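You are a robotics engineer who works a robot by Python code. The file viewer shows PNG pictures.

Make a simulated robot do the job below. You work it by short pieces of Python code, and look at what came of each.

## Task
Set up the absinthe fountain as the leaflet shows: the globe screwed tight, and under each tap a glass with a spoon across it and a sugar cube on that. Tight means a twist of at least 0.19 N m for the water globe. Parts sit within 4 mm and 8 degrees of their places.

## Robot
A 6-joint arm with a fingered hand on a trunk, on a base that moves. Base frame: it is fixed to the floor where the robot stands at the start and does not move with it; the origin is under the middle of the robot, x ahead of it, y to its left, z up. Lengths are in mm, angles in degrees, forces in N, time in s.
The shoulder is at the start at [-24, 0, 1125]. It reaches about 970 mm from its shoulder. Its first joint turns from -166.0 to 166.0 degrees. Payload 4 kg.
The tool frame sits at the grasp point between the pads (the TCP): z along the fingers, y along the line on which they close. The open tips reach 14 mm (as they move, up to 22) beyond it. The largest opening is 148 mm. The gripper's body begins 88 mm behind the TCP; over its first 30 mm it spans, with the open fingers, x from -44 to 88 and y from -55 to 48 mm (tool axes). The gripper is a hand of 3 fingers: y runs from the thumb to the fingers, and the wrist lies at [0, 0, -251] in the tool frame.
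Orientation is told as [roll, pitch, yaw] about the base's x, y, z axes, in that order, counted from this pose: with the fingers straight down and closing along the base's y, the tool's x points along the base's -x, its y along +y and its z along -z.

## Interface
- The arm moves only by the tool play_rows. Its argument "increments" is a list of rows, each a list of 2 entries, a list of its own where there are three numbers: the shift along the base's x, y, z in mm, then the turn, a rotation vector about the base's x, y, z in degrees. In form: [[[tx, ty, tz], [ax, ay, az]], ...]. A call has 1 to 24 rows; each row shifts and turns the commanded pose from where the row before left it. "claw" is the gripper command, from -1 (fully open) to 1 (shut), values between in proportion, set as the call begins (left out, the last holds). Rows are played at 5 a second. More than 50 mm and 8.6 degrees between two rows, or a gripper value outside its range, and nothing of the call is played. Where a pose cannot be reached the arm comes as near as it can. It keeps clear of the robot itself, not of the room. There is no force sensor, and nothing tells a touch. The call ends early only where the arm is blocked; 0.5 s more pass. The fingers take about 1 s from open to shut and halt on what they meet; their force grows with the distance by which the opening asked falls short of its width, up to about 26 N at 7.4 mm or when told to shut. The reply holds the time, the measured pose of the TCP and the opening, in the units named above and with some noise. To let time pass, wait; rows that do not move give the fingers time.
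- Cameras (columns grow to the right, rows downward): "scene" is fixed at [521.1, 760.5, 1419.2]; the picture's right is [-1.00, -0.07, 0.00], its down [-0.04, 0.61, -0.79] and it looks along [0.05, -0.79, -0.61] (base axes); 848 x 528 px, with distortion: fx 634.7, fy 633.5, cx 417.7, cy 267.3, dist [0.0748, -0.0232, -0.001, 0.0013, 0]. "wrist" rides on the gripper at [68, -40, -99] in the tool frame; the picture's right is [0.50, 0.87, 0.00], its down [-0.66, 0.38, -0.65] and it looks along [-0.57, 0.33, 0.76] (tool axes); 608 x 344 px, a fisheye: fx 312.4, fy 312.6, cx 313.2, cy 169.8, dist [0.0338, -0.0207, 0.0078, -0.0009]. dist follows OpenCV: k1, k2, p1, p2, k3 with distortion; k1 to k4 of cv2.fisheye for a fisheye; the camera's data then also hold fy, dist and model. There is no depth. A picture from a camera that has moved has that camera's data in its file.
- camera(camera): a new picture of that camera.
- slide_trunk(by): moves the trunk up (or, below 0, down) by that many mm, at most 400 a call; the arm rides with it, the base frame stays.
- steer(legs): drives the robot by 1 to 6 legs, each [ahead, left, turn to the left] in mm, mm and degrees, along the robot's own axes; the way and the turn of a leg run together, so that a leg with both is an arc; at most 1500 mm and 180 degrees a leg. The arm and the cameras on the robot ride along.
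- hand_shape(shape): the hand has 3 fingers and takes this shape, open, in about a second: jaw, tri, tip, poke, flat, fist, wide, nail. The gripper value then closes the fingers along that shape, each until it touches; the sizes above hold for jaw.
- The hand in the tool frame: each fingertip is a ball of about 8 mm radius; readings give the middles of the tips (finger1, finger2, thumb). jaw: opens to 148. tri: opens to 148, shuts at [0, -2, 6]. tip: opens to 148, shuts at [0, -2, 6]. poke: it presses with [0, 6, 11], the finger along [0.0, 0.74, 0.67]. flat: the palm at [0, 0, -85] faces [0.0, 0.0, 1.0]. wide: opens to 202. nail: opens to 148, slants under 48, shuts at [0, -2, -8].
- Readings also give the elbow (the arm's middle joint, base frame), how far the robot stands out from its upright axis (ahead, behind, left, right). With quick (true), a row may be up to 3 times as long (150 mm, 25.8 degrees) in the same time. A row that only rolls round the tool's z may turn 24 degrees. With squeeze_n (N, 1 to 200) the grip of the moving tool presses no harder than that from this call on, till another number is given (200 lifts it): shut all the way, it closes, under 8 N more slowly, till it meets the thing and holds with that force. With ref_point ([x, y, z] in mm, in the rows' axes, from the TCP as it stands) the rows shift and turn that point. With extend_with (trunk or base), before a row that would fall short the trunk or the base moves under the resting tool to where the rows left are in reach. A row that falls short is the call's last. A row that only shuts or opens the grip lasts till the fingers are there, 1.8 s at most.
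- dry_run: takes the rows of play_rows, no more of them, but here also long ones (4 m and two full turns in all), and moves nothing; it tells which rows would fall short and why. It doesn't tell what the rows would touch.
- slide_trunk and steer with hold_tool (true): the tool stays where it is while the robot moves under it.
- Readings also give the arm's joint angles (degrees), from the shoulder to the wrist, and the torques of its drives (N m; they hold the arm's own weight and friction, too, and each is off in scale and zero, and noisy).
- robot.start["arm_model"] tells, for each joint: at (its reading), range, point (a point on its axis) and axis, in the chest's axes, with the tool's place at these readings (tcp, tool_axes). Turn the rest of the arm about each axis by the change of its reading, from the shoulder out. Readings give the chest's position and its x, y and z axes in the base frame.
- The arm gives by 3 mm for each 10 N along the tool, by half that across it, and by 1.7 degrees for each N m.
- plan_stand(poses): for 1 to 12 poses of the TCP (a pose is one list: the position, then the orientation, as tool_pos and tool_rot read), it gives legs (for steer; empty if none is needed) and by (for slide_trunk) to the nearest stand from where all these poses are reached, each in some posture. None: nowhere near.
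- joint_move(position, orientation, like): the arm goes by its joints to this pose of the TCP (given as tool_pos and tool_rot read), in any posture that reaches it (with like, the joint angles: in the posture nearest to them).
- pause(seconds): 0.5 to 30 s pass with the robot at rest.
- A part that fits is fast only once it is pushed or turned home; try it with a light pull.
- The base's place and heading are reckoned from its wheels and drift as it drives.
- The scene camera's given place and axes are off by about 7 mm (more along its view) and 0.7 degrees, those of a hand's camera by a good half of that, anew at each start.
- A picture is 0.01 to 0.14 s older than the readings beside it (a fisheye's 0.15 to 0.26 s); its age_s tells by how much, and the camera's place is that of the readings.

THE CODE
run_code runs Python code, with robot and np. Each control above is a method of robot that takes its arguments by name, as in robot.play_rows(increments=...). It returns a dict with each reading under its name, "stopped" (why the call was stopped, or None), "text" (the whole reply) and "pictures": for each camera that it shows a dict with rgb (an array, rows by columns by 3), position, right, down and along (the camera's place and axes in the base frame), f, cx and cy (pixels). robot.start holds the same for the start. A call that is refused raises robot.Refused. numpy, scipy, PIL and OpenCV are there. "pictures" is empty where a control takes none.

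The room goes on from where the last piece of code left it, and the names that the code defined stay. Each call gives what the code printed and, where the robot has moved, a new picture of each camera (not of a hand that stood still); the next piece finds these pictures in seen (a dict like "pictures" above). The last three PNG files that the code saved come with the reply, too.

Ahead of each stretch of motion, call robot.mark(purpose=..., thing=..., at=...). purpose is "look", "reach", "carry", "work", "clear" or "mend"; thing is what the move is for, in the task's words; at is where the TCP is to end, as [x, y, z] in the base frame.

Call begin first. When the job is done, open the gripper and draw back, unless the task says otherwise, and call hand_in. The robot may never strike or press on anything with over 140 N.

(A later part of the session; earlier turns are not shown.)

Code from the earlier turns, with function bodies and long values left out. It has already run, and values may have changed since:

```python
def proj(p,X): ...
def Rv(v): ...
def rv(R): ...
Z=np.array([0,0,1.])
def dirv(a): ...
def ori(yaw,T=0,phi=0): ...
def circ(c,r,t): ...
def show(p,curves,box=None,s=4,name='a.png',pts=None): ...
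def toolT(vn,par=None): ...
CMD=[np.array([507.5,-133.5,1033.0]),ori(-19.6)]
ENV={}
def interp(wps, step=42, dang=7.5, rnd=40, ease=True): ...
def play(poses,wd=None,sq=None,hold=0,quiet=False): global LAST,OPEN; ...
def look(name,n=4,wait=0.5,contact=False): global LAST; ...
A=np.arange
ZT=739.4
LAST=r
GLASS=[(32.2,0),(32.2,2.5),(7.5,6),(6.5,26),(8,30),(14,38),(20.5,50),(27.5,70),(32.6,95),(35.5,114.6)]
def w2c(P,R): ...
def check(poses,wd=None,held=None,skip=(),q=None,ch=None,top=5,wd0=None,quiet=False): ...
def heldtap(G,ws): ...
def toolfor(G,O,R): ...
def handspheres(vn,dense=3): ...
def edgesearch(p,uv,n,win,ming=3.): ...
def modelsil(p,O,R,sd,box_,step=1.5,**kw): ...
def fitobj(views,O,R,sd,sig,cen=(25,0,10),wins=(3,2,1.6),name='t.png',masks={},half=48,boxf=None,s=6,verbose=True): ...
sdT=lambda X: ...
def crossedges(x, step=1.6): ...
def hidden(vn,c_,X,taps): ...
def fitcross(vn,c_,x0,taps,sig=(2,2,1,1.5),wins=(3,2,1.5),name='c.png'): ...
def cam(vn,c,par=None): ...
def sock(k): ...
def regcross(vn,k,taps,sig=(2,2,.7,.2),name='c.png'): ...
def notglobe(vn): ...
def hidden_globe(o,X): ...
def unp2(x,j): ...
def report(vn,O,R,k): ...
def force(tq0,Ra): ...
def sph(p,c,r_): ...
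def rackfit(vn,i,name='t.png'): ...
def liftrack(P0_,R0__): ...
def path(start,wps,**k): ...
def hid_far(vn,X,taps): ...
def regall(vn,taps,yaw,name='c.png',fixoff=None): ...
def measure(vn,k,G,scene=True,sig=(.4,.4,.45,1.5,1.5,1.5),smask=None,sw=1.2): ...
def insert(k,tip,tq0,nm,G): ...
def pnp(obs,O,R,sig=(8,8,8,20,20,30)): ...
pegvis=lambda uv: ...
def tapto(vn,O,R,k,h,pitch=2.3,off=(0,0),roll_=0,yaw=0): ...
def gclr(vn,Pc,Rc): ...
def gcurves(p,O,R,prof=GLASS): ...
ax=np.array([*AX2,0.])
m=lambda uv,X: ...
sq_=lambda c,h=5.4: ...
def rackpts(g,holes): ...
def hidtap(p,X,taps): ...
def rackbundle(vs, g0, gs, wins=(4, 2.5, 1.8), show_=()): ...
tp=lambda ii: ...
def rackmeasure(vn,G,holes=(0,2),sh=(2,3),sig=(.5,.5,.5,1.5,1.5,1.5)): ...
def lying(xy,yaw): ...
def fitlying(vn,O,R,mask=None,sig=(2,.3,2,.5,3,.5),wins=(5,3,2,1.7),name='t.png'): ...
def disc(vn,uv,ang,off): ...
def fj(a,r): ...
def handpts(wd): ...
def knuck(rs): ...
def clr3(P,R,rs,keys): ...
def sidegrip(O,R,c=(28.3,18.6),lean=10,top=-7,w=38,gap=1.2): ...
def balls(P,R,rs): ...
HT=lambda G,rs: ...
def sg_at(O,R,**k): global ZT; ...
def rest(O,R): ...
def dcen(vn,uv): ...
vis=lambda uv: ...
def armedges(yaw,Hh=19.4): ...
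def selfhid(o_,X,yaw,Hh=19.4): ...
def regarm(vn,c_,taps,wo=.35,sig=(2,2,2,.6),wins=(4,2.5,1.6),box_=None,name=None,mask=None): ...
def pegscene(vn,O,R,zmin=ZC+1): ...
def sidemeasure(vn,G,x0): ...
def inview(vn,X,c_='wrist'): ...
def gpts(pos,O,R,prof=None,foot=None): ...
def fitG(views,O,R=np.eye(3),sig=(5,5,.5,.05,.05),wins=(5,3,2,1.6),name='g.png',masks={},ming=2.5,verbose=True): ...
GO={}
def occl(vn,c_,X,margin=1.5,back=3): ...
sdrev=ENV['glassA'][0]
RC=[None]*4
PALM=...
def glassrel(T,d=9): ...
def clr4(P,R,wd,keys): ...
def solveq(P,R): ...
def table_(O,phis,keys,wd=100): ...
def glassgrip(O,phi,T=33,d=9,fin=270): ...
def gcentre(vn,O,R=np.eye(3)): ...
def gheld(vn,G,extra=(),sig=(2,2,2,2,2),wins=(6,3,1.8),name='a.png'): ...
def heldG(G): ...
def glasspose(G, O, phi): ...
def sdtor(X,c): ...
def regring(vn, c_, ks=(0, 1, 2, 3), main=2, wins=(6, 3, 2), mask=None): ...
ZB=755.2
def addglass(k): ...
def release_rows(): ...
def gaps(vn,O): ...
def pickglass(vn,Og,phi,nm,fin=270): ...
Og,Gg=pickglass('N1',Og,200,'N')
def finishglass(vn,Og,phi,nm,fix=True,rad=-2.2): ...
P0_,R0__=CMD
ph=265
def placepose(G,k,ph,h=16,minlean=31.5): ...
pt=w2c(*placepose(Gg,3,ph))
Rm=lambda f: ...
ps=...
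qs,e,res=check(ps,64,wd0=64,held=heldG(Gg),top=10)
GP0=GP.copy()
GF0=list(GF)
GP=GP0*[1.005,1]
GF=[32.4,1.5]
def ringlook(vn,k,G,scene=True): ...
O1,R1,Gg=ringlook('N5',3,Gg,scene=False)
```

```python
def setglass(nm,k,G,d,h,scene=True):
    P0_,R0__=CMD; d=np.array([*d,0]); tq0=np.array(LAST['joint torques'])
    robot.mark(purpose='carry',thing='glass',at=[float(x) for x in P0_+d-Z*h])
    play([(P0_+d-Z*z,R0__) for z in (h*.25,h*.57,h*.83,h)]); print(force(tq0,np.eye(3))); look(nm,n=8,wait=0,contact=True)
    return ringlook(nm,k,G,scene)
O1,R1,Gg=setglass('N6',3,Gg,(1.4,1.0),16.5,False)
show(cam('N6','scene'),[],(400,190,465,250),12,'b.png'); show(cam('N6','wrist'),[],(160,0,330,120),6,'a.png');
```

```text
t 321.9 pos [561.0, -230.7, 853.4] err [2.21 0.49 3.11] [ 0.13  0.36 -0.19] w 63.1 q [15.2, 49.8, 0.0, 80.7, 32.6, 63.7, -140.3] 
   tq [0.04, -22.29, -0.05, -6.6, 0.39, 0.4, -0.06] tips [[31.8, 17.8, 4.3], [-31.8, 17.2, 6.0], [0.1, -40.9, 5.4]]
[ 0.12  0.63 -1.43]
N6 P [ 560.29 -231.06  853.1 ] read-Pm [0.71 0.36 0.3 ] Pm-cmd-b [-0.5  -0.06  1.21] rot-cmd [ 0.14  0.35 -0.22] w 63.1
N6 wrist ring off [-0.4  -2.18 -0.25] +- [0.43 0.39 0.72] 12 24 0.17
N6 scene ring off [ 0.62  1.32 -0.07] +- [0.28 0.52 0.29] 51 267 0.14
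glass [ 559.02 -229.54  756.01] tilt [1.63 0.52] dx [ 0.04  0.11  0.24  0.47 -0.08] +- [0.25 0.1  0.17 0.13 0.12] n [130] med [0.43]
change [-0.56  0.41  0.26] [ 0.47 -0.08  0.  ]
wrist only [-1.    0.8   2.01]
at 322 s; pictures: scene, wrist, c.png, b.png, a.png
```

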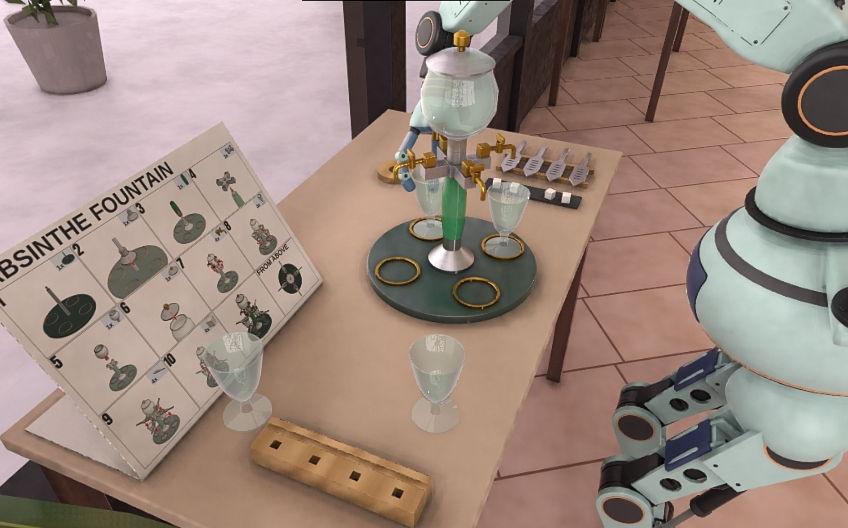

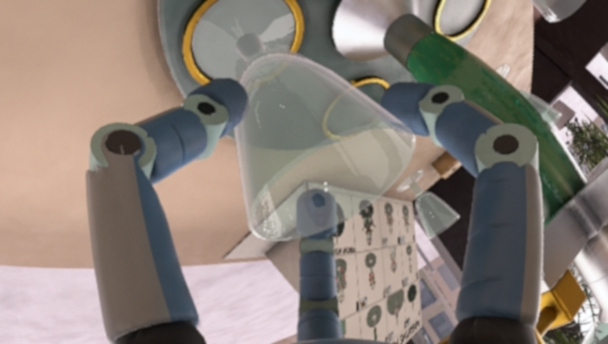

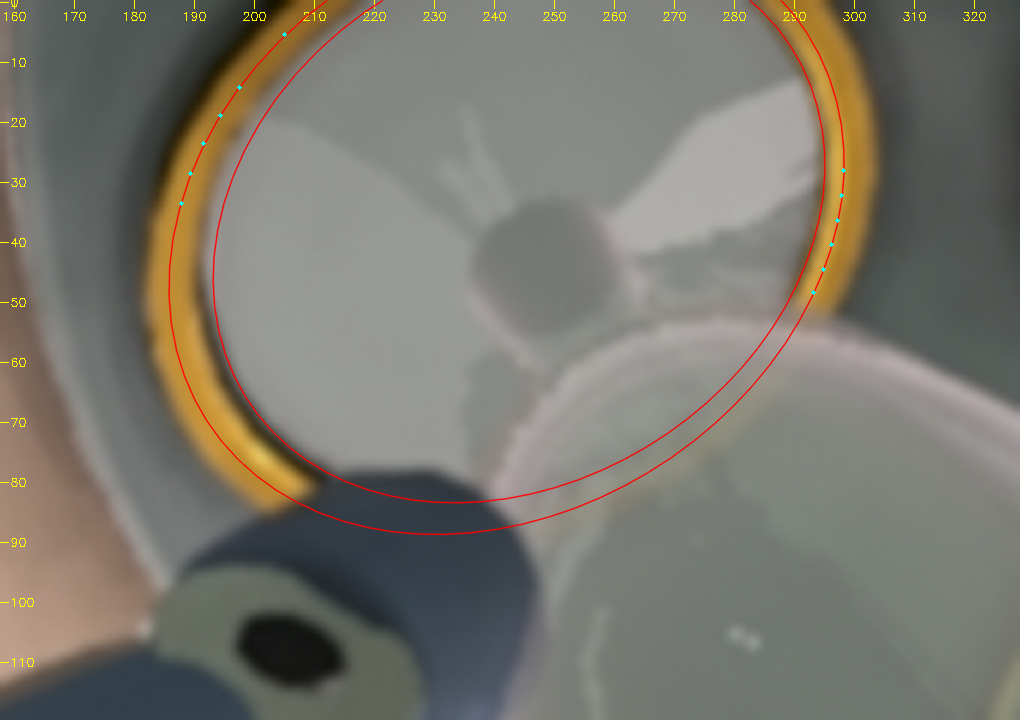

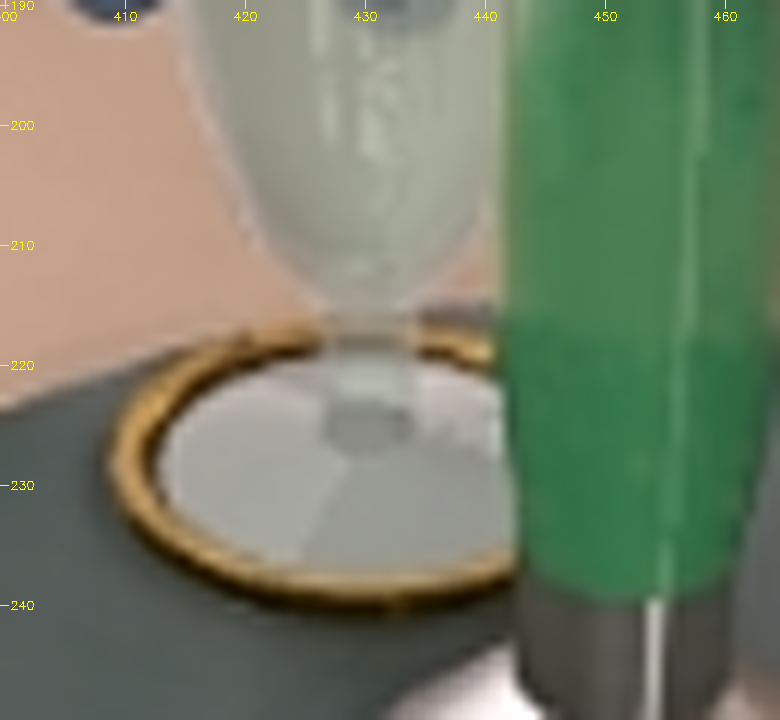

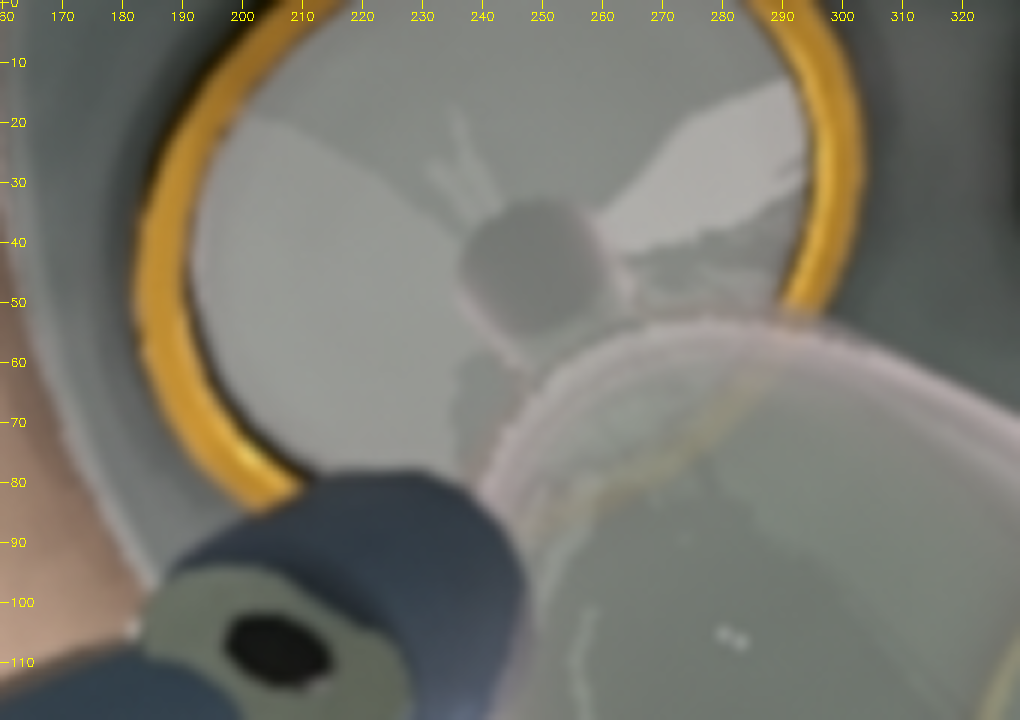

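```python
addglass(3)
def slerpR(R0,R1,f): return Rv(rv(R1@R0.T)*f)@R0
def release_rows():
    P0_,R0__=CMD; z_=R0__[:,2]; return [(P0_-Z*.3,R0__),(P0_-z_*2,R0__),(P0_-z_*12,R0__),(P0_-z_*30,R0__)]
rel=release_rows(); P0_,R0__=CMD; z_=R0__[:,2]
Pg,Rg=glassgrip(GO['D'],160,fin=30); pa=w2c(Pg-Rg[:,2]*60,Rg)
wps=[(P0_-z_*58+dirv(275)*15,R0__),(ax+dirv(315)*195+Z*985,ori(355,12,285)),(ax+dirv(10)*200+Z*1015,ori(0,0,0)),(np.array([735,110,985.]),ori(6,18,150)),(pa[0]-Rg[:,2]*30,pa[1]),pa]
ps=rel+path(rel[-1],wps,rnd=60)
qs,e,res=check(ps,100,wd0=80,held=PALM,top=10); print(qs[::2].round(0))
```

```text
n 23 ikerr 0.1 qend [-46.  53.   0.  71. -52.  37. -36.] maxdq [ 5.  4.  0.  7. 10.  5. 11.] min|J6| 37.0
  clear [('t3', (-3.3, 6, 11)), ('g3', (8.5, 0, 35)), ('col', (28.5, 1, 11)), ('crossB', (31.4, 2, 4)), ('glassD', (36.8, 22, 11)), ('g2', (37.9, 1, 7)), ('rod', (40.0, 1, 11)), ('ring3', (47.0, 0, 35)), ('globe', (50.5, 9, 5)), ('t0', (51.0, 10, 11))]
[[  15.   50.    0.   81.   33.   64. -140.]
 [  15.   50.    0.   81.   33.   64. -141.]
 [  17.   48.    0.   79.   31.   67. -140.]
 [  17.   47.    0.   71.   26.   72. -134.]
 [   9.   48.    0.   57.   14.   77. -118.]
 [   1.   47.    0.   54.    7.   77. -109.]
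 [  -8.   44.    0.   56.    2.   74. -101.]
 [ -17.   42.    0.   60.   -4.   68.  -93.]
 [ -25.   40.    0.   67.  -11.   59.  -83.]
 [ -34.   41.    0.   69.  -20.   53.  -71.]
 [ -42.   44.    0.   73.  -34.   43.  -54.]
 [ -47.   51.    0.   73.  -52.   38.  -35.]]
at 322 s; pictures: none, as the robot has not moved
```

```python
import inspect
rel=release_rows()
P0_,R0__=CMD; z_=R0__[:,2]
Pg,Rg=glassgrip(GO['D'],160,fin=30); pa=w2c(Pg-Rg[:,2]*60,Rg)
print(pa[0], z_, [ (np.round(p,0)) for p in LAST['fingertips'].values()] if hasattr(LAST['fingertips'],'values') else LAST['fingertips'])
for out,r1,h1 in [(45,215,975),(60,230,975),(35,220,960)]:
    wps=[(P0_-z_*48+dirv(280)*out,R0__),(ax+dirv(315)*r1+Z*h1,ori(355,12,285)),(ax+dirv(5)*215+Z*1010,ori(0,0,0)),([735,110,985],ori(6,18,150)),(pa[0]-Rg[:,2]*30,pa[1]),pa]
    ps=rel+path(rel[-1],wps)
    qs,e,res=check(ps,100,wd0=62,top=6,skip=('g3',))
    qs,e,res=check(ps[3:],100,wd0=100,top=3)
```

```text
[751.48 215.13 886.25] [ 0.05  0.52 -0.85] [[31.8, 17.8, 4.3], [-31.8, 17.2, 6.0], [0.1, -40.9, 5.4]]
n 24 ikerr 0.1 qend [-46.  53.   0.  71. -52.  37. -36.] maxdq [ 4.  4.  0.  9. 10.  6. 11.] min|J6| 37.0
  clear [('t3', (3.0, 0, 42)), ('col', (28.6, 1, 11)), ('crossB', (31.4, 2, 4)), ('glassD', (36.8, 23, 11)), ('g2', (38.1, 1, 7)), ('rod', (40.1, 1, 11))]
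n 21 ikerr 0.1 qend [-46.  53.   0.  71. -52.  37. -36.] maxdq [ 4.  4.  0.  9. 10.  6. 11.] min|J6| 37.0
  clear [('g3', (15.7, 0, 11)), ('t3', (18.0, 3, 11)), ('crossB', (31.5, 0, 6))]
n 25 ikerr 0.2 qend [-46.  53.   0.  71. -52.  37. -36.] maxdq [ 4.  4.  0. 11. 10.  6. 11.] min|J6| 37.0
  clear [('t3', (3.0, 0, 42)), ('col', (28.6, 1, 11)), ('crossB', (31.4, 2, 4)), ('glassD', (36.8, 24, 11)), ('g2', (38.1, 1, 7)), ('rod', (40.1, 1, 11))]
n 22 ikerr 0.2 qend [-46.  53.   0.  71. -52.  37. -36.] maxdq [ 4.  4.  0. 11. 10.  6. 11.] min|J6| 37.0
  clear [('g3', (15.7, 0, 11)), ('t3', (28.6, 0, 42)), ('crossB', (31.5, 0, 6))]
n 24 ikerr 0.1 qend [-46.  53.   0.  71. -52.  37. -36.] maxdq [ 4.  4.  0. 11. 10.  6. 11.] min|J6| 37.0
  clear [('t3', (3.0, 0, 42)), ('col', (28.6, 1, 11)), ('crossB', (31.4, 2, 4)), ('glassD', (36.8, 23, 11)), ('g2', (38.1, 1, 7)), ('rod', (40.1, 1, 11))]
n 21 ikerr 0.1 qend [-46.  53.   0.  71. -52.  37. -36.] maxdq [ 4.  4.  0. 11. 10.  6. 11.] min|J6| 37.0
  clear [('t3', (13.0, 3, 11)), ('g3', (15.7, 0, 11)), ('crossB', (31.5, 0, 6))]
at 322 s; pictures: none, as the robot has not moved
```

```python
wps=[(P0_-z_*48+dirv(280)*50,R0__),(ax+dirv(315)*218+Z*975,ori(355,12,285)),(ax+dirv(5)*215+Z*1010,ori(0,0,0)),([735,110,985],ori(6,18,150)),(pa[0]-Rg[:,2]*30,pa[1]),pa]
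ps=path(rel[-1],wps)
robot.mark(purpose='clear',thing='glass',at=[float(x) for x in rel[-1][0]])
play(rel,wd=100,quiet=True)
robot.mark(purpose='reach',thing='glass',at=[float(x) for x in pa[0]])
play(ps,wd=92)
look('P1',n=8)
Og,_=fitG([('P1','wrist',1)],GO['D'],sig=(5,5,2,.3,.3),wins=(9,5,3,1.8))
print(Og)
```

```text
t 328.4 pos [753.8, 215.1, 887.7] err [ 2.32 -0.03  1.45] [ 0.29 -0.09 -0.13] w 91.9 q [-46.2, 53.1, 0.0, 71.1, -51.3, 36.9, -36.1] 
   tq [-2.2, -24.03, -0.11, -7.73, -0.39, -0.07, -0.05] tips [[47.2, 27.1, 6.1], [-46.3, 27.4, 6.3], [0.4, -54.7, 5.5]]
P1 P [753.7  214.96 888.03] read-Pm [ 0.    0.1  -0.21] Pm-cmd-b [ 0.32 -0.53  0.26] rot-cmd [ 0.4  -0.03 -0.05] w 91.9
glass [787.76 207.3  736.38] tilt [ 0.16 -0.37] dx [ 2.07  2.15 -3.02  0.16 -0.37] +- [0.37 0.13 0.46 0.16 0.23] n [153] med [0.6]
[787.76 207.3  736.38]
at 329 s; pictures: scene, wrist, g.png
```

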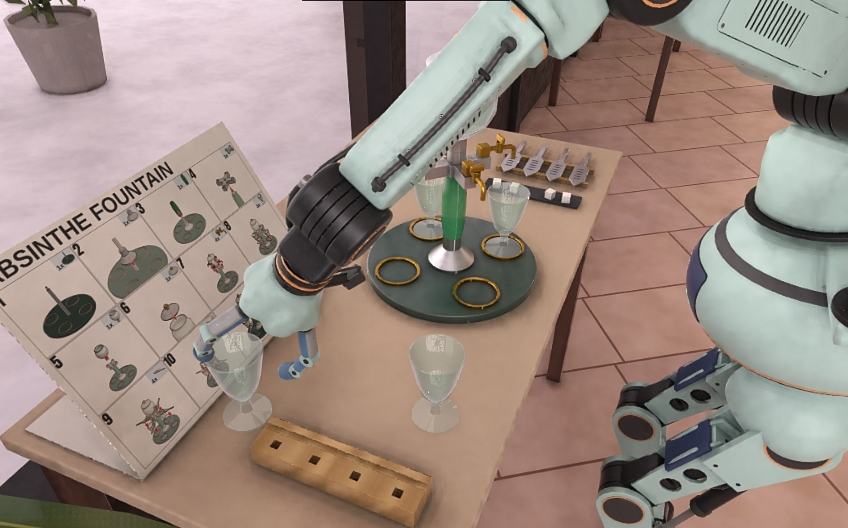

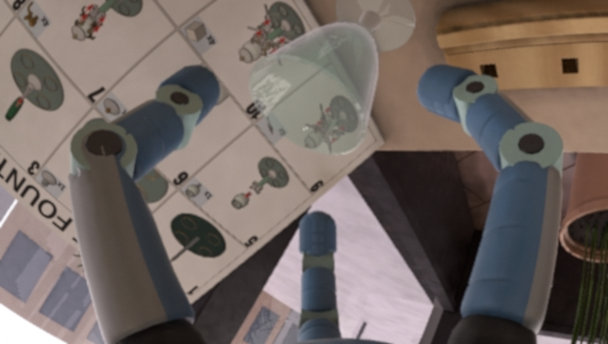

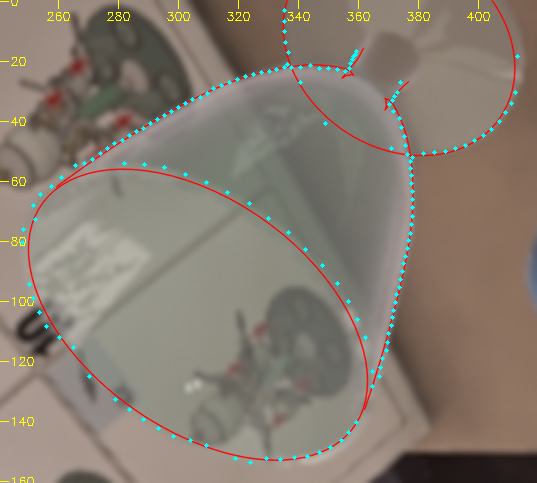

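```python
ENV['glassD']=(sdrev,np.array([Og[0],Og[1],ZT]),GLASS)
Og2=Og.copy(); Og2[2]=737.5
Og,Gg=pickglass('P1',Og2,160,'P',fin=30)
print(Og,Gg)
```

```text
n 4 ikerr 0.2 qend [-44.  63.   0.  60. -50.  37. -40.] maxdq [1. 3. 0. 4. 1. 0. 1.] min|J6| 37.0
  clear [('glassD', (6.2, 2, 34)), ('ridge', (21.0, 3, 11)), ('rack', (23.7, 3, 11))]
P2 P [786.55 206.55 835.01] read-Pm [ 0.51  0.47 -0.82] Pm-cmd-b [ 0.11 -0.39 -0.62] rot-cmd [ 0.24  0.09 -0.16] w 91.9
glass [786.93 206.58 736.94] tilt [0.05 0.39] dx [-0.35 -0.78 -0.56  0.05  0.39] +- [0.19 0.1  0.16 0.12 0.11] n [148] med [0.41]
gaps [10.16 10.7   9.33] centre [ 1.5   0.49 93.04]
t 332.6 pos [787.5, 205.7, 848.4] err [ 3.02 -0.92  0.56] [ 0.1   0.04 -0.26] w 61.9 q [-44.1, 61.3, 0.0, 60.6, -48.9, 37.5, -40.9] 
   tq [-2.38, -25.56, -0.03, -8.29, -0.42, 0.04, -0.16] tips [[34.0, 20.0, 6.3], [-29.1, 16.8, 5.2], [0.3, -39.0, 5.0]]
P4 P [786.82 205.95 848.54] read-Pm [0.53 0.13 0.25] Pm-cmd-b [ 0.5  -1.25 -1.3 ] rot-cmd [ 0.23 -0.   -0.23] w 61.9
glass [792.98 201.3  753.26] tilt [-3.17 -4.16] dx [ 0.67 -0.81  2.5  -3.16 -4.07] +- [0.24 0.12 0.18 0.15 0.12] n [117] med [0.54]
change [ 5.62 -4.68  2.79] [-3.16 -4.07 -0.  ]
balls z [ 70.5 100.4 100.1] gaps [-3.3 -7.3 -3.3] centre [ 2.29  0.17 90.47]
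[786.93 206.58 736.94] (array([39.97, 19.47, 84.82]), array([[-0.89, -0.2 , -0.42],
       [-0.11,  0.97, -0.21],
       [ 0.45, -0.14, -0.88]]))
at 333 s; pictures: scene, wrist, a.png
```

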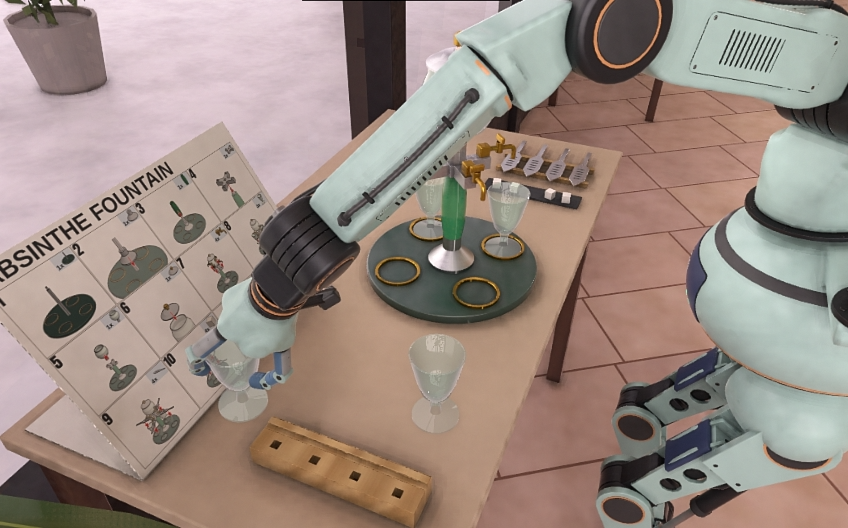

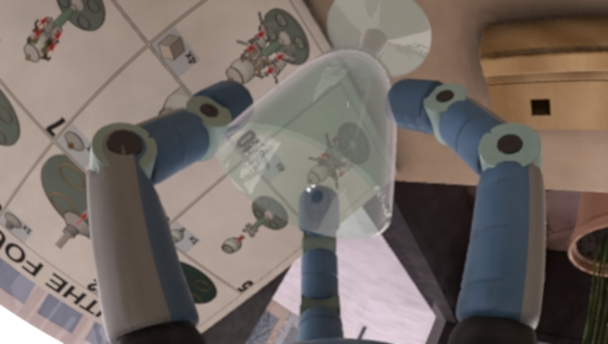

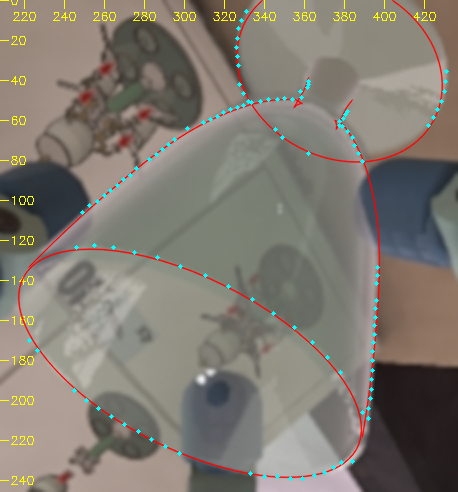

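```python
ENV.pop('glassD',None)
H=heldG(Gg)
for ph in (35,45,55,65,75):
    pp=w2c(*placepose(Gg,0,ph))
    print(ph,pp[0],'lean',np.degrees(np.arccos(-pp[1][2,2])), 'dirlean',np.degrees(np.arctan2(-pp[1][1,2],-pp[1][0,2])))
    wps=[(CMD[0]+Z*30+np.array([-25,-15,0]),slerpR(CMD[1],pp[1],.05)),(pp[0]+dirv(55)*110+Z*22,slerpR(CMD[1],pp[1],.8)),(pp[0]+dirv(45)*45+Z*2,pp[1]),pp]
    ps=interp(wps,step=36)
    check(ps,62,held=H,wd0=62,top=7)
```

```text
35 [613.27 -96.02 865.15] lean 31.499999999999993 dirlean 34.918001957913155
n 20 ikerr 0.1 qend [-20.  58.   0.  60. -20.  82.  36.] maxdq [ 3.  4.  0. 10.  3.  5.  6.] min|J6| 38.0
  clear [('ring0', (9.9, 19, 92)), ('base', (15.3, 19, 92)), ('t0', (16.8, 19, 50)), ('rack', (25.1, 0, 89)), ('ridge', (25.1, 0, 89)), ('table', (25.7, 0, 89)), ('leaflet', (31.0, 0, 119))]
45 [612.67 -95.07 865.15] lean 31.499999999999993 dirlean 44.91800195791317
n 19 ikerr 0.0 qend [-21.  55.   0.  66. -24.  77.  31.] maxdq [3. 4. 0. 8. 2. 5. 6.] min|J6| 38.0
  clear [('ring0', (9.9, 18, 92)), ('base', (15.3, 18, 92)), ('t0', (16.9, 18, 291)), ('rack', (25.2, 0, 89)), ('ridge', (25.2, 0, 89)), ('table', (25.5, 0, 89)), ('leaflet', (30.8, 0, 119))]
55 [611.91 -94.23 865.15] lean 31.500000000000007 dirlean 54.91800195791317
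n 18 ikerr 0.0 qend [-23.  53.   0.  72. -29.  72.  26.] maxdq [3. 3. 0. 8. 2. 4. 6.] min|J6| 38.0
  clear [('ring0', (9.9, 17, 92)), ('base', (15.3, 17, 92)), ('t0', (16.8, 17, 291)), ('rack', (25.2, 0, 89)), ('ridge', (25.2, 0, 89)), ('table', (25.3, 0, 89)), ('leaflet', (30.5, 0, 119))]
65 [611.01 -93.54 865.15] lean 31.500000000000007 dirlean 64.91800195791316
n 16 ikerr 0.0 qend [-24.  50.   0.  78. -33.  66.  22.] maxdq [3. 3. 0. 7. 2. 4. 6.] min|J6| 38.0
  clear [('ring0', (9.9, 15, 92)), ('base', (15.3, 15, 92)), ('t0', (16.6, 15, 291)), ('rack', (25.1, 0, 89)), ('ridge', (25.1, 0, 89)), ('table', (25.9, 0, 89)), ('crossA', (26.8, 15, 28))]
75 [610.01 -93.02 865.15] lean 31.500000000000007 dirlean 74.91800195791318
n 15 ikerr 0.0 qend [-25.  48.   0.  84. -38.  60.  18.] maxdq [3. 4. 0. 7. 2. 4. 6.] min|J6| 38.0
  clear [('ring0', (9.9, 14, 92)), ('base', (15.3, 14, 92)), ('t0', (16.4, 14, 291)), ('crossA', (19.8, 14, 28)), ('rack', (25.2, 0, 89)), ('ridge', (25.2, 0, 89)), ('table', (25.6, 0, 89))]
at 333 s; pictures: none, as the robot has not moved
```

```python
ph=55
pp=w2c(*placepose(Gg,0,ph))
wps=[(CMD[0]+Z*30+np.array([-25,-15,0]),slerpR(CMD[1],pp[1],.05)),(pp[0]+dirv(55)*110+Z*22,slerpR(CMD[1],pp[1],.8)),(pp[0]+dirv(45)*45+Z*2,pp[1]),pp]
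ps=interp(wps,step=36)
robot.mark(purpose='carry',thing='glass',at=[float(x) for x in pp[0]])
play(ps); look('P5',n=8)
O1,R1,Gg=ringlook('P5',0,Gg,True)
```

```text
t 336.6 pos [615.1, -93.9, 864.7] err [ 3.19  0.33 -0.45] [-0.3  -0.32  0.12] w 61.2 q [-22.8, 52.9, 0.0, 71.6, -28.9, 71.7, 26.3] 
   tq [-1.52, -23.57, -0.53, -7.47, -0.32, 0.8, -0.13] tips [[31.3, 20.1, 5.0], [-29.1, 16.8, 5.2], [0.3, -39.0, 5.0]]
P5 P [614.51 -93.93 865.83] read-Pm [ 0.43  0.38 -0.84] Pm-cmd-b [ 0.86  0.15 -1.31] rot-cmd [-0.18 -0.21  0.16] w 61.2
P5 wrist ring off [-0.02  0.34 -0.1 ] +- [0.41 0.86 1.26] 6 15 0.18
P5 scene ring off [ 0.45  0.98 -0.03] +- [0.21 0.46 0.29] 58 234 0.09
glass [ 606.53 -100.95  770.12] tilt [-6.39 -2.32] dx [ 1.74 -0.91 -0.41 -0.86 -2.23] +- [0.21 0.11 0.16 0.14 0.13] n [119] med [0.41]
change [-3.2  -3.69 -0.06] [-0.86 -2.23 -0.  ]
wrist only [-2.26 -3.56 16.12]
glass [606.89 -98.04 770.28] tilt [-5.88 -1.36] dx [-1.82 -0.03  0.42 -0.41  0.84] +- [0.25 0.12 0.24 0.11 0.1 ] n [116, 121] med [0.57, 0.26]
both [-1.89 -0.65 16.28]
at 337 s; pictures: scene, wrist, a.png, b.png, c.png
```

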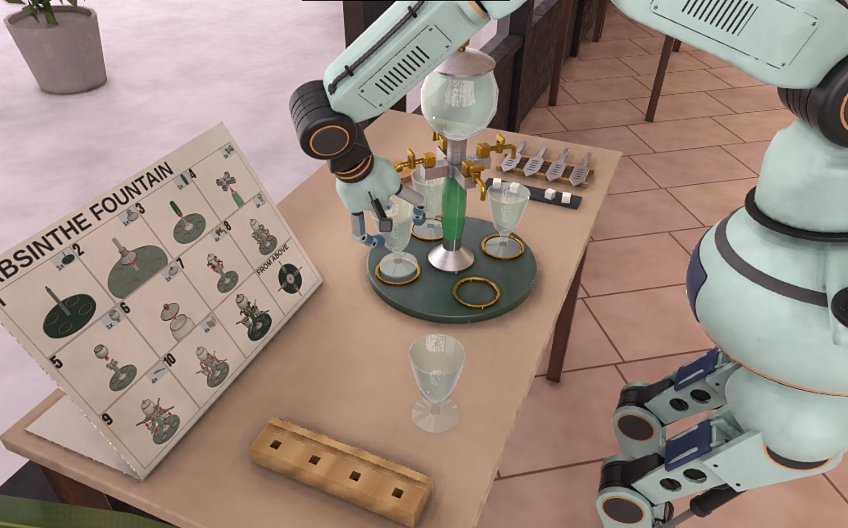

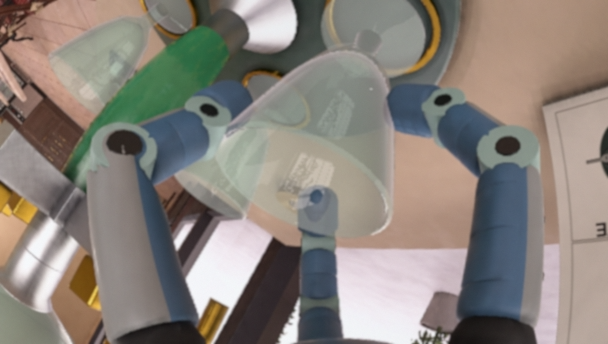

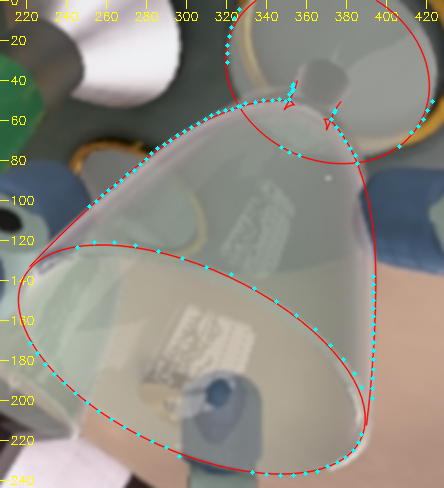

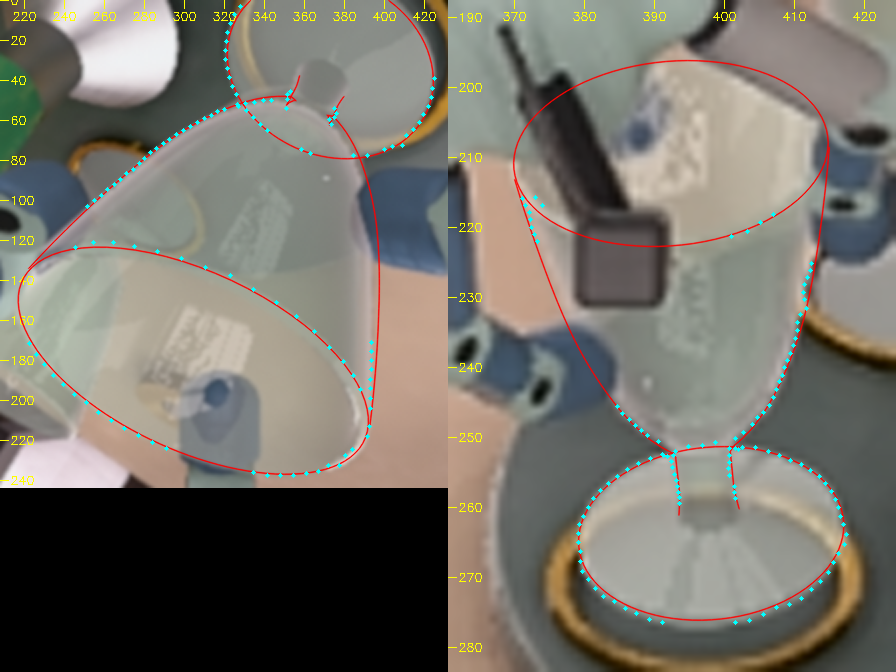

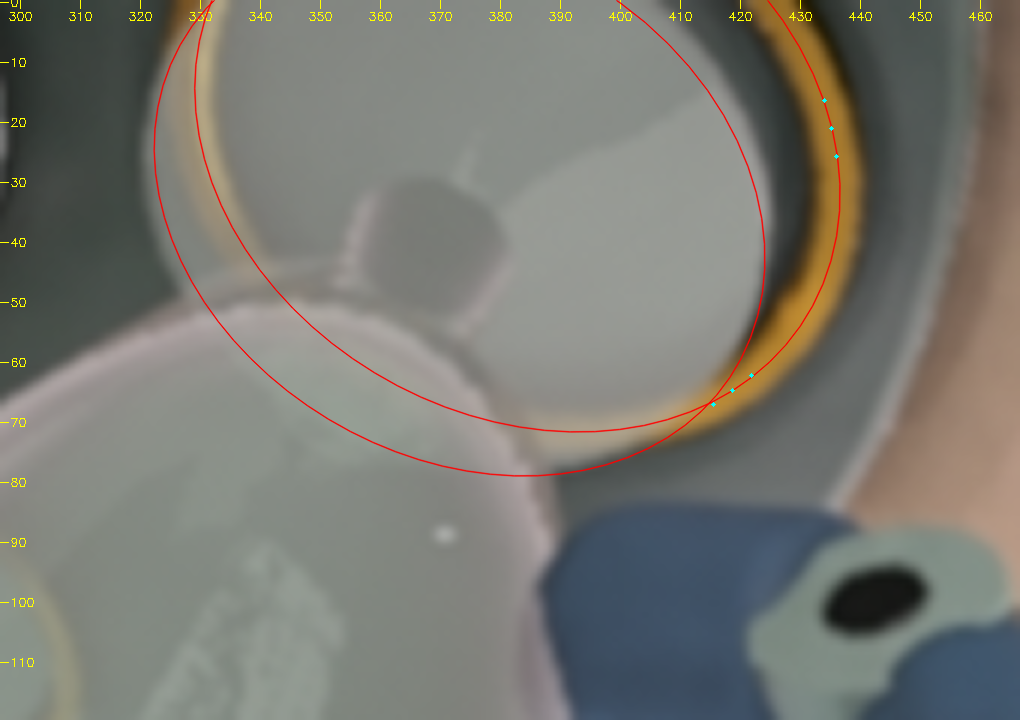

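```python
tl=rv(R1); print(tl, np.degrees(np.arccos(R1[2,2])))
H=heldG(Gg)
axu=np.cross(R1[:,2],Z); ang=np.degrees(np.arcsin(np.linalg.norm(axu))); axu/=np.linalg.norm(axu)
Pn,Rn=toolT('P5')
for fr in (0,.5,.75,1):
    dR=Rv(axu*ang*fr)
    Ot=RC[0]*[1,1,0]+Z*(ZB)
    Pt=Ot+dR@(Pn-O1); 
    pc=(CMD[0]+(Pt-Pn),dR@CMD[1])
    print(fr,pc[0],np.degrees(np.arccos(-pc[1][2,2])))
    check([pc],62,held=H,wd0=62,top=5,skip=('base','ring0'))
    z_=pc[1][:,2]
    check([pc,(pc[0]-z_*2,pc[1]),(pc[0]-z_*12,pc[1]),(pc[0]-z_*30,pc[1]),(pc[0]-z_*45+dirv(55)*25,pc[1])],100,wd0=62,top=5)
```

```text
[  -5.88   -1.36 -107.23] 5.190684430679879
0 [613.8  -93.58 850.07] 31.499999999999872
n 1 ikerr 0.2 qend [-23.  55.   0.  71. -29.  71.  27.] maxdq [0. 2. 0. 1. 0. 1. 0.] min|J6| 71.0
  clear [('t0', (13.1, 0, 291)), ('table', (14.0, 0, 92)), ('bell', (27.6, 0, 116)), ('crossA', (41.1, 0, 27)), ('col', (47.1, 0, 35))]
n 5 ikerr 0.2 qend [-26.  56.   0.  61. -27.  80.  25.] maxdq [2. 2. 0. 7. 1. 5. 1.] min|J6| 71.0
  clear [('t0', (13.2, 0, 50)), ('col', (39.1, 1, 35)), ('crossA', (41.1, 0, 27)), ('ring0', (50.2, 1, 11)), ('rod', (50.8, 1, 35))]
0.5 [610.98 -96.87 850.38] 28.917783968378643
n 1 ikerr 0.0 qend [-22.  53.   0.  74. -28.  68.  26.] maxdq [1. 0. 0. 2. 1. 4. 0.] min|J6| 68.0
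  clear [('t0', (4.7, 0, 50)), ('table', (15.4, 0, 92)), ('bell', (27.5, 0, 116)), ('crossA', (36.4, 0, 27)), ('col', (42.7, 0, 35))]
n 5 ikerr 0.1 qend [-25.  53.   0.  65. -26.  76.  25.] maxdq [2. 2. 0. 7. 1. 5. 0.] min|J6| 68.0
  clear [('t0', (4.7, 0, 50)), ('col', (34.4, 1, 35)), ('crossA', (36.3, 3, 31)), ('rod', (46.0, 1, 35)), ('ring0', (51.8, 1, 11))]
0.75 [609.57 -98.51 850.46] 27.627512021874608
n 1 ikerr 0.0 qend [-21.  52.   0.  75. -27.  66.  26.] maxdq [1. 1. 0. 4. 2. 6. 1.] min|J6| 66.0
  clear [('t0', (0.6, 0, 50)), ('table', (16.1, 0, 89)), ('bell', (27.4, 0, 116)), ('crossA', (33.8, 0, 26)), ('col', (40.5, 0, 35))]
n 5 ikerr 0.1 qend [-25.  52.   0.  67. -25.  74.  25.] maxdq [2. 2. 0. 6. 2. 6. 1.] min|J6| 66.0
  clear [('t0', (0.6, 0, 50)), ('col', (32.1, 1, 35)), ('crossA', (33.8, 3, 30)), ('rod', (43.7, 1, 35)), ('crossB', (51.9, 1, 27))]
1 [ 608.15 -100.16  850.49] 26.337907423999173
n 1 ikerr 0.0 qend [-21.  51.   0.  77. -27.  64.  25.] maxdq [2. 2. 0. 5. 2. 8. 1.] min|J6| 64.0
  clear [('t0', (-3.5, 0, 50)), ('table', (16.7, 0, 77)), ('bell', (27.4, 0, 116)), ('crossA', (31.1, 0, 26)), ('col', (38.3, 0, 35))]
n 5 ikerr 0.1 qend [-24.  51.   0.  69. -24.  72.  25.] maxdq [2. 2. 0. 6. 2. 8. 1.] min|J6| 64.0
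  clear [('t0', (-3.5, 0, 50)), ('col', (29.8, 1, 35)), ('crossA', (31.1, 0, 26)), ('rod', (41.3, 1, 35)), ('crossB', (49.0, 1, 27))]
at 337 s; pictures: none, as the robot has not moved
```

```python
dR=Rv(axu*ang*.35)
Ot=O1+np.array([2.0,2.0,-7.0])
Pt=Ot+dR@(Pn-O1)
pc=(CMD[0]+(Pt-Pn),dR@CMD[1])
ps=[((CMD[0]+pc[0])/2,slerpR(CMD[1],pc[1],.5)),pc]
check(ps,62,held=H,wd0=62,top=5)
robot.mark(purpose='carry',thing='glass',at=[float(x) for x in pc[0]])
play(ps); look('P6',n=8,wait=0)
O1,R1,Gg=ringlook('P6',0,Gg,True); print(np.degrees(np.arccos(R1[2,2])),R1[:,2])
```

```text
n 2 ikerr 0.1 qend [-22.  52.   0.  73. -28.  69.  26.] maxdq [0. 0. 0. 1. 1. 1. 0.] min|J6| 69.0
  clear [('ring0', (3.4, 1, 95)), ('base', (8.5, 1, 92)), ('t0', (10.8, 1, 291)), ('table', (23.1, 1, 92)), ('bell', (29.2, 1, 116))]
t 337.8 pos [612.7, -96.0, 859.0] err [ 0.77 -1.47  0.62] [ 0.02 -0.43  0.1 ] w 61.4 q [-22.2, 52.3, 0.0, 73.4, -28.1, 68.8, 26.2] 
   tq [-1.37, -23.85, -0.16, -6.99, -0.32, 0.6, -0.22] tips [[33.1, 18.9, 4.8], [-28.0, 16.4, 5.2], [0.3, -39.0, 5.0]]
P6 P [612.79 -95.37 859.75] read-Pm [ 0.4  -0.19 -0.65] Pm-cmd-b [-1.63 -1.48 -0.34] rot-cmd [-0.06 -0.47  0.08] w 61.4
P6 wrist ring off [1.   0.29 0.83] +- [0.23 0.48 0.72] 14 30 0.22
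P6 scene ring off [ 0.47  1.07 -0.04] +- [0.22 0.46 0.29] 62 235 0.1
glass [607.38 -96.43 764.92] tilt [-3.18  0.14] dx [ 0.74 -0.61  0.04 -0.6   0.77] +- [0.21 0.1  0.17 0.11 0.12] n [135] med [0.44]
change [-1.22  0.59  0.06] [-0.6   0.77  0.  ]
wrist only [-1.4   0.96 10.92]
glass [607.4  -96.03 764.47] tilt [-2.98  0.47] dx [-0.02  0.07 -0.44 -0.13  0.31] +- [0.24 0.12 0.24 0.1  0.11] n [135, 104] med [0.55, 0.42]
both [-1.39  1.35 10.47]
2.597919581145498 [0.04 0.02 1.  ]
at 338 s; pictures: scene, wrist, a.png, b.png, c.png
```

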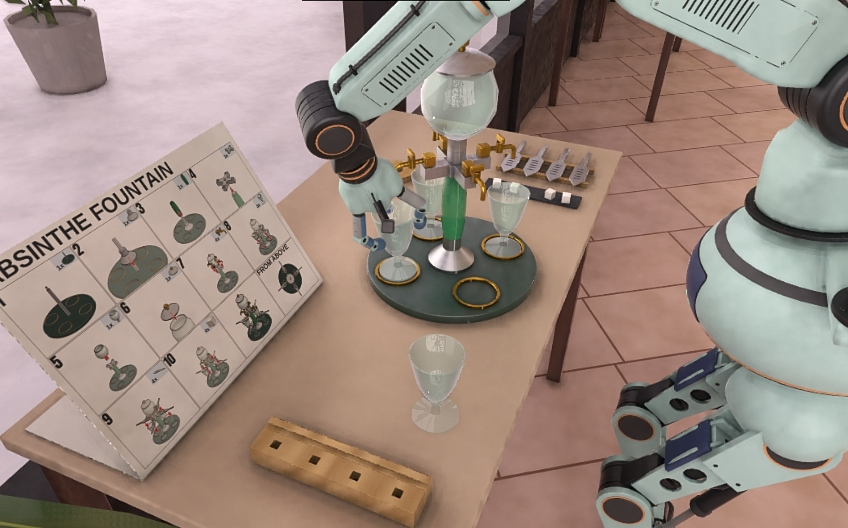

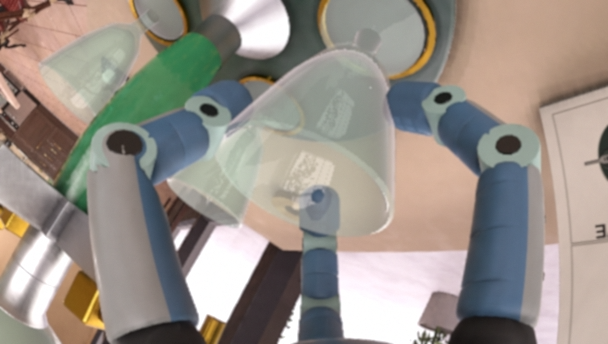

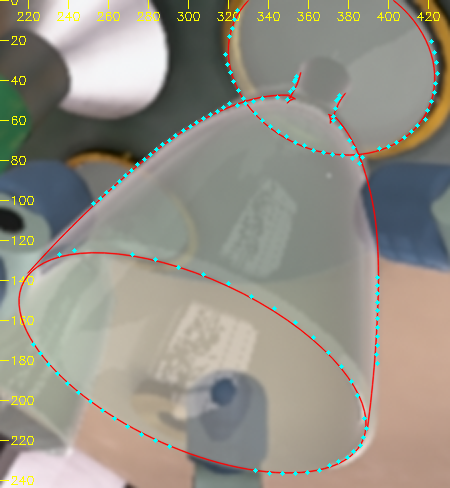

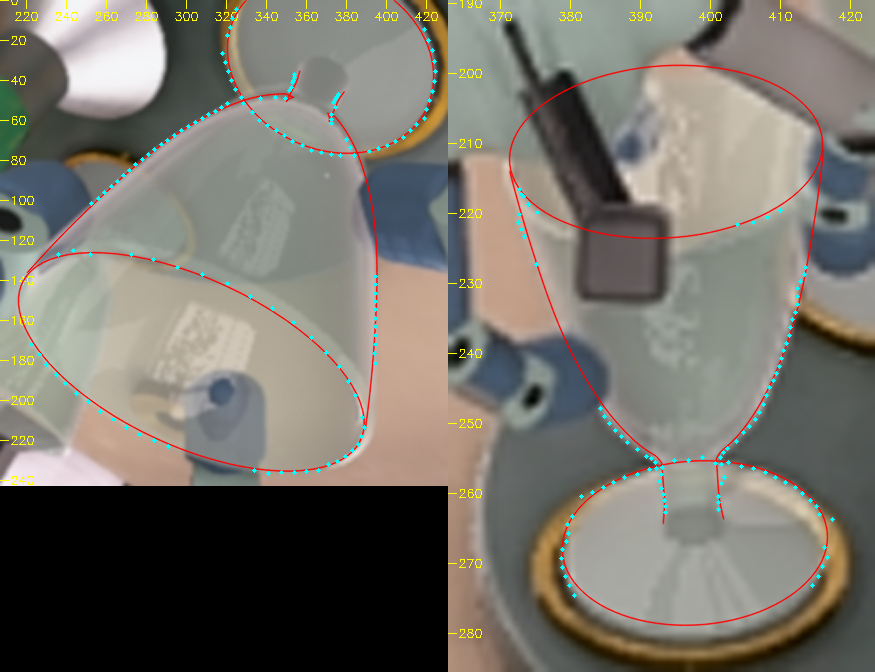

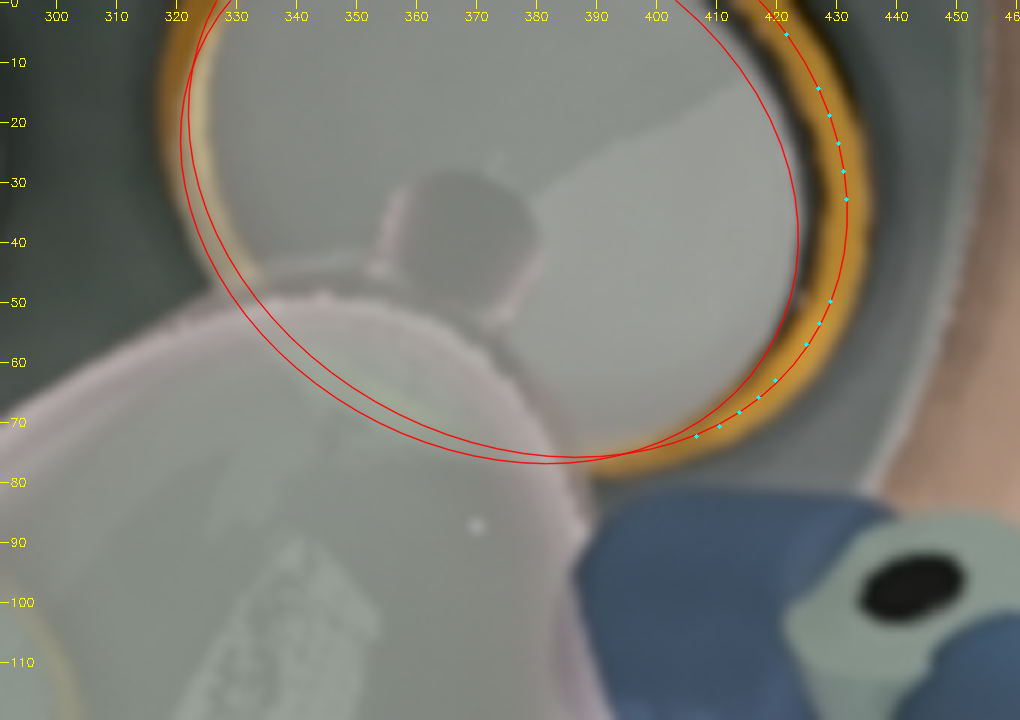

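```python
O1,R1,Gg=setglass('P7',0,Gg,(0.8,-0.3),9.0,True); print(np.degrees(np.arccos(R1[2,2])),R1[:,2])
```

```text
t 338.9 pos [616.6, -95.5, 851.3] err [ 3.87 -0.67  1.92] [ 0.02 -0.43  0.1 ] w 61.4 q [-22.1, 53.3, 0.0, 72.6, -28.2, 68.5, 26.3] 
   tq [-1.39, -22.54, -0.36, -6.84, -0.04, -0.06, -0.11] tips [[31.9, 20.2, 4.8], [-29.2, 17.7, 5.5], [0.3, -39.0, 5.0]]
[ 1.19  0.21 -3.27]
P7 P [614.98 -95.82 852.13] read-Pm [ 1.62  0.32 -0.83] Pm-cmd-b [ 0.25 -1.19  1.15] rot-cmd [-0.03 -0.48  0.12] w 61.4
P7 wrist ring off [0.52 1.09 0.32] +- [0.21 0.39 0.5 ] 20 31 0.2
P7 scene ring off [ 0.41  1.04 -0.04] +- [0.21 0.46 0.29] 67 244 0.1
glass [608.49 -97.01 756.91] tilt [-3.63  0.03] dx [ 0.66 -0.19  0.5  -0.01 -0.7 ] +- [0.2  0.1  0.16 0.11 0.1 ] n [148] med [0.45]
change [-0.63 -1.38  0.56] [-0.01 -0.7  -0.  ]
wrist only [-0.3   0.38  2.91]
glass [608.64 -96.41 756.99] tilt [-3.53  0.19] dx [-0.44  0.04  0.11 -0.06  0.14] +- [0.19 0.1  0.17 0.1  0.1 ] n [145, 115] med [0.48, 0.26]
both [-0.14  0.98  2.99]
3.042009994494121 [0.04 0.03 1.  ]
at 339 s; pictures: scene, wrist, a.png, b.png, c.png
```

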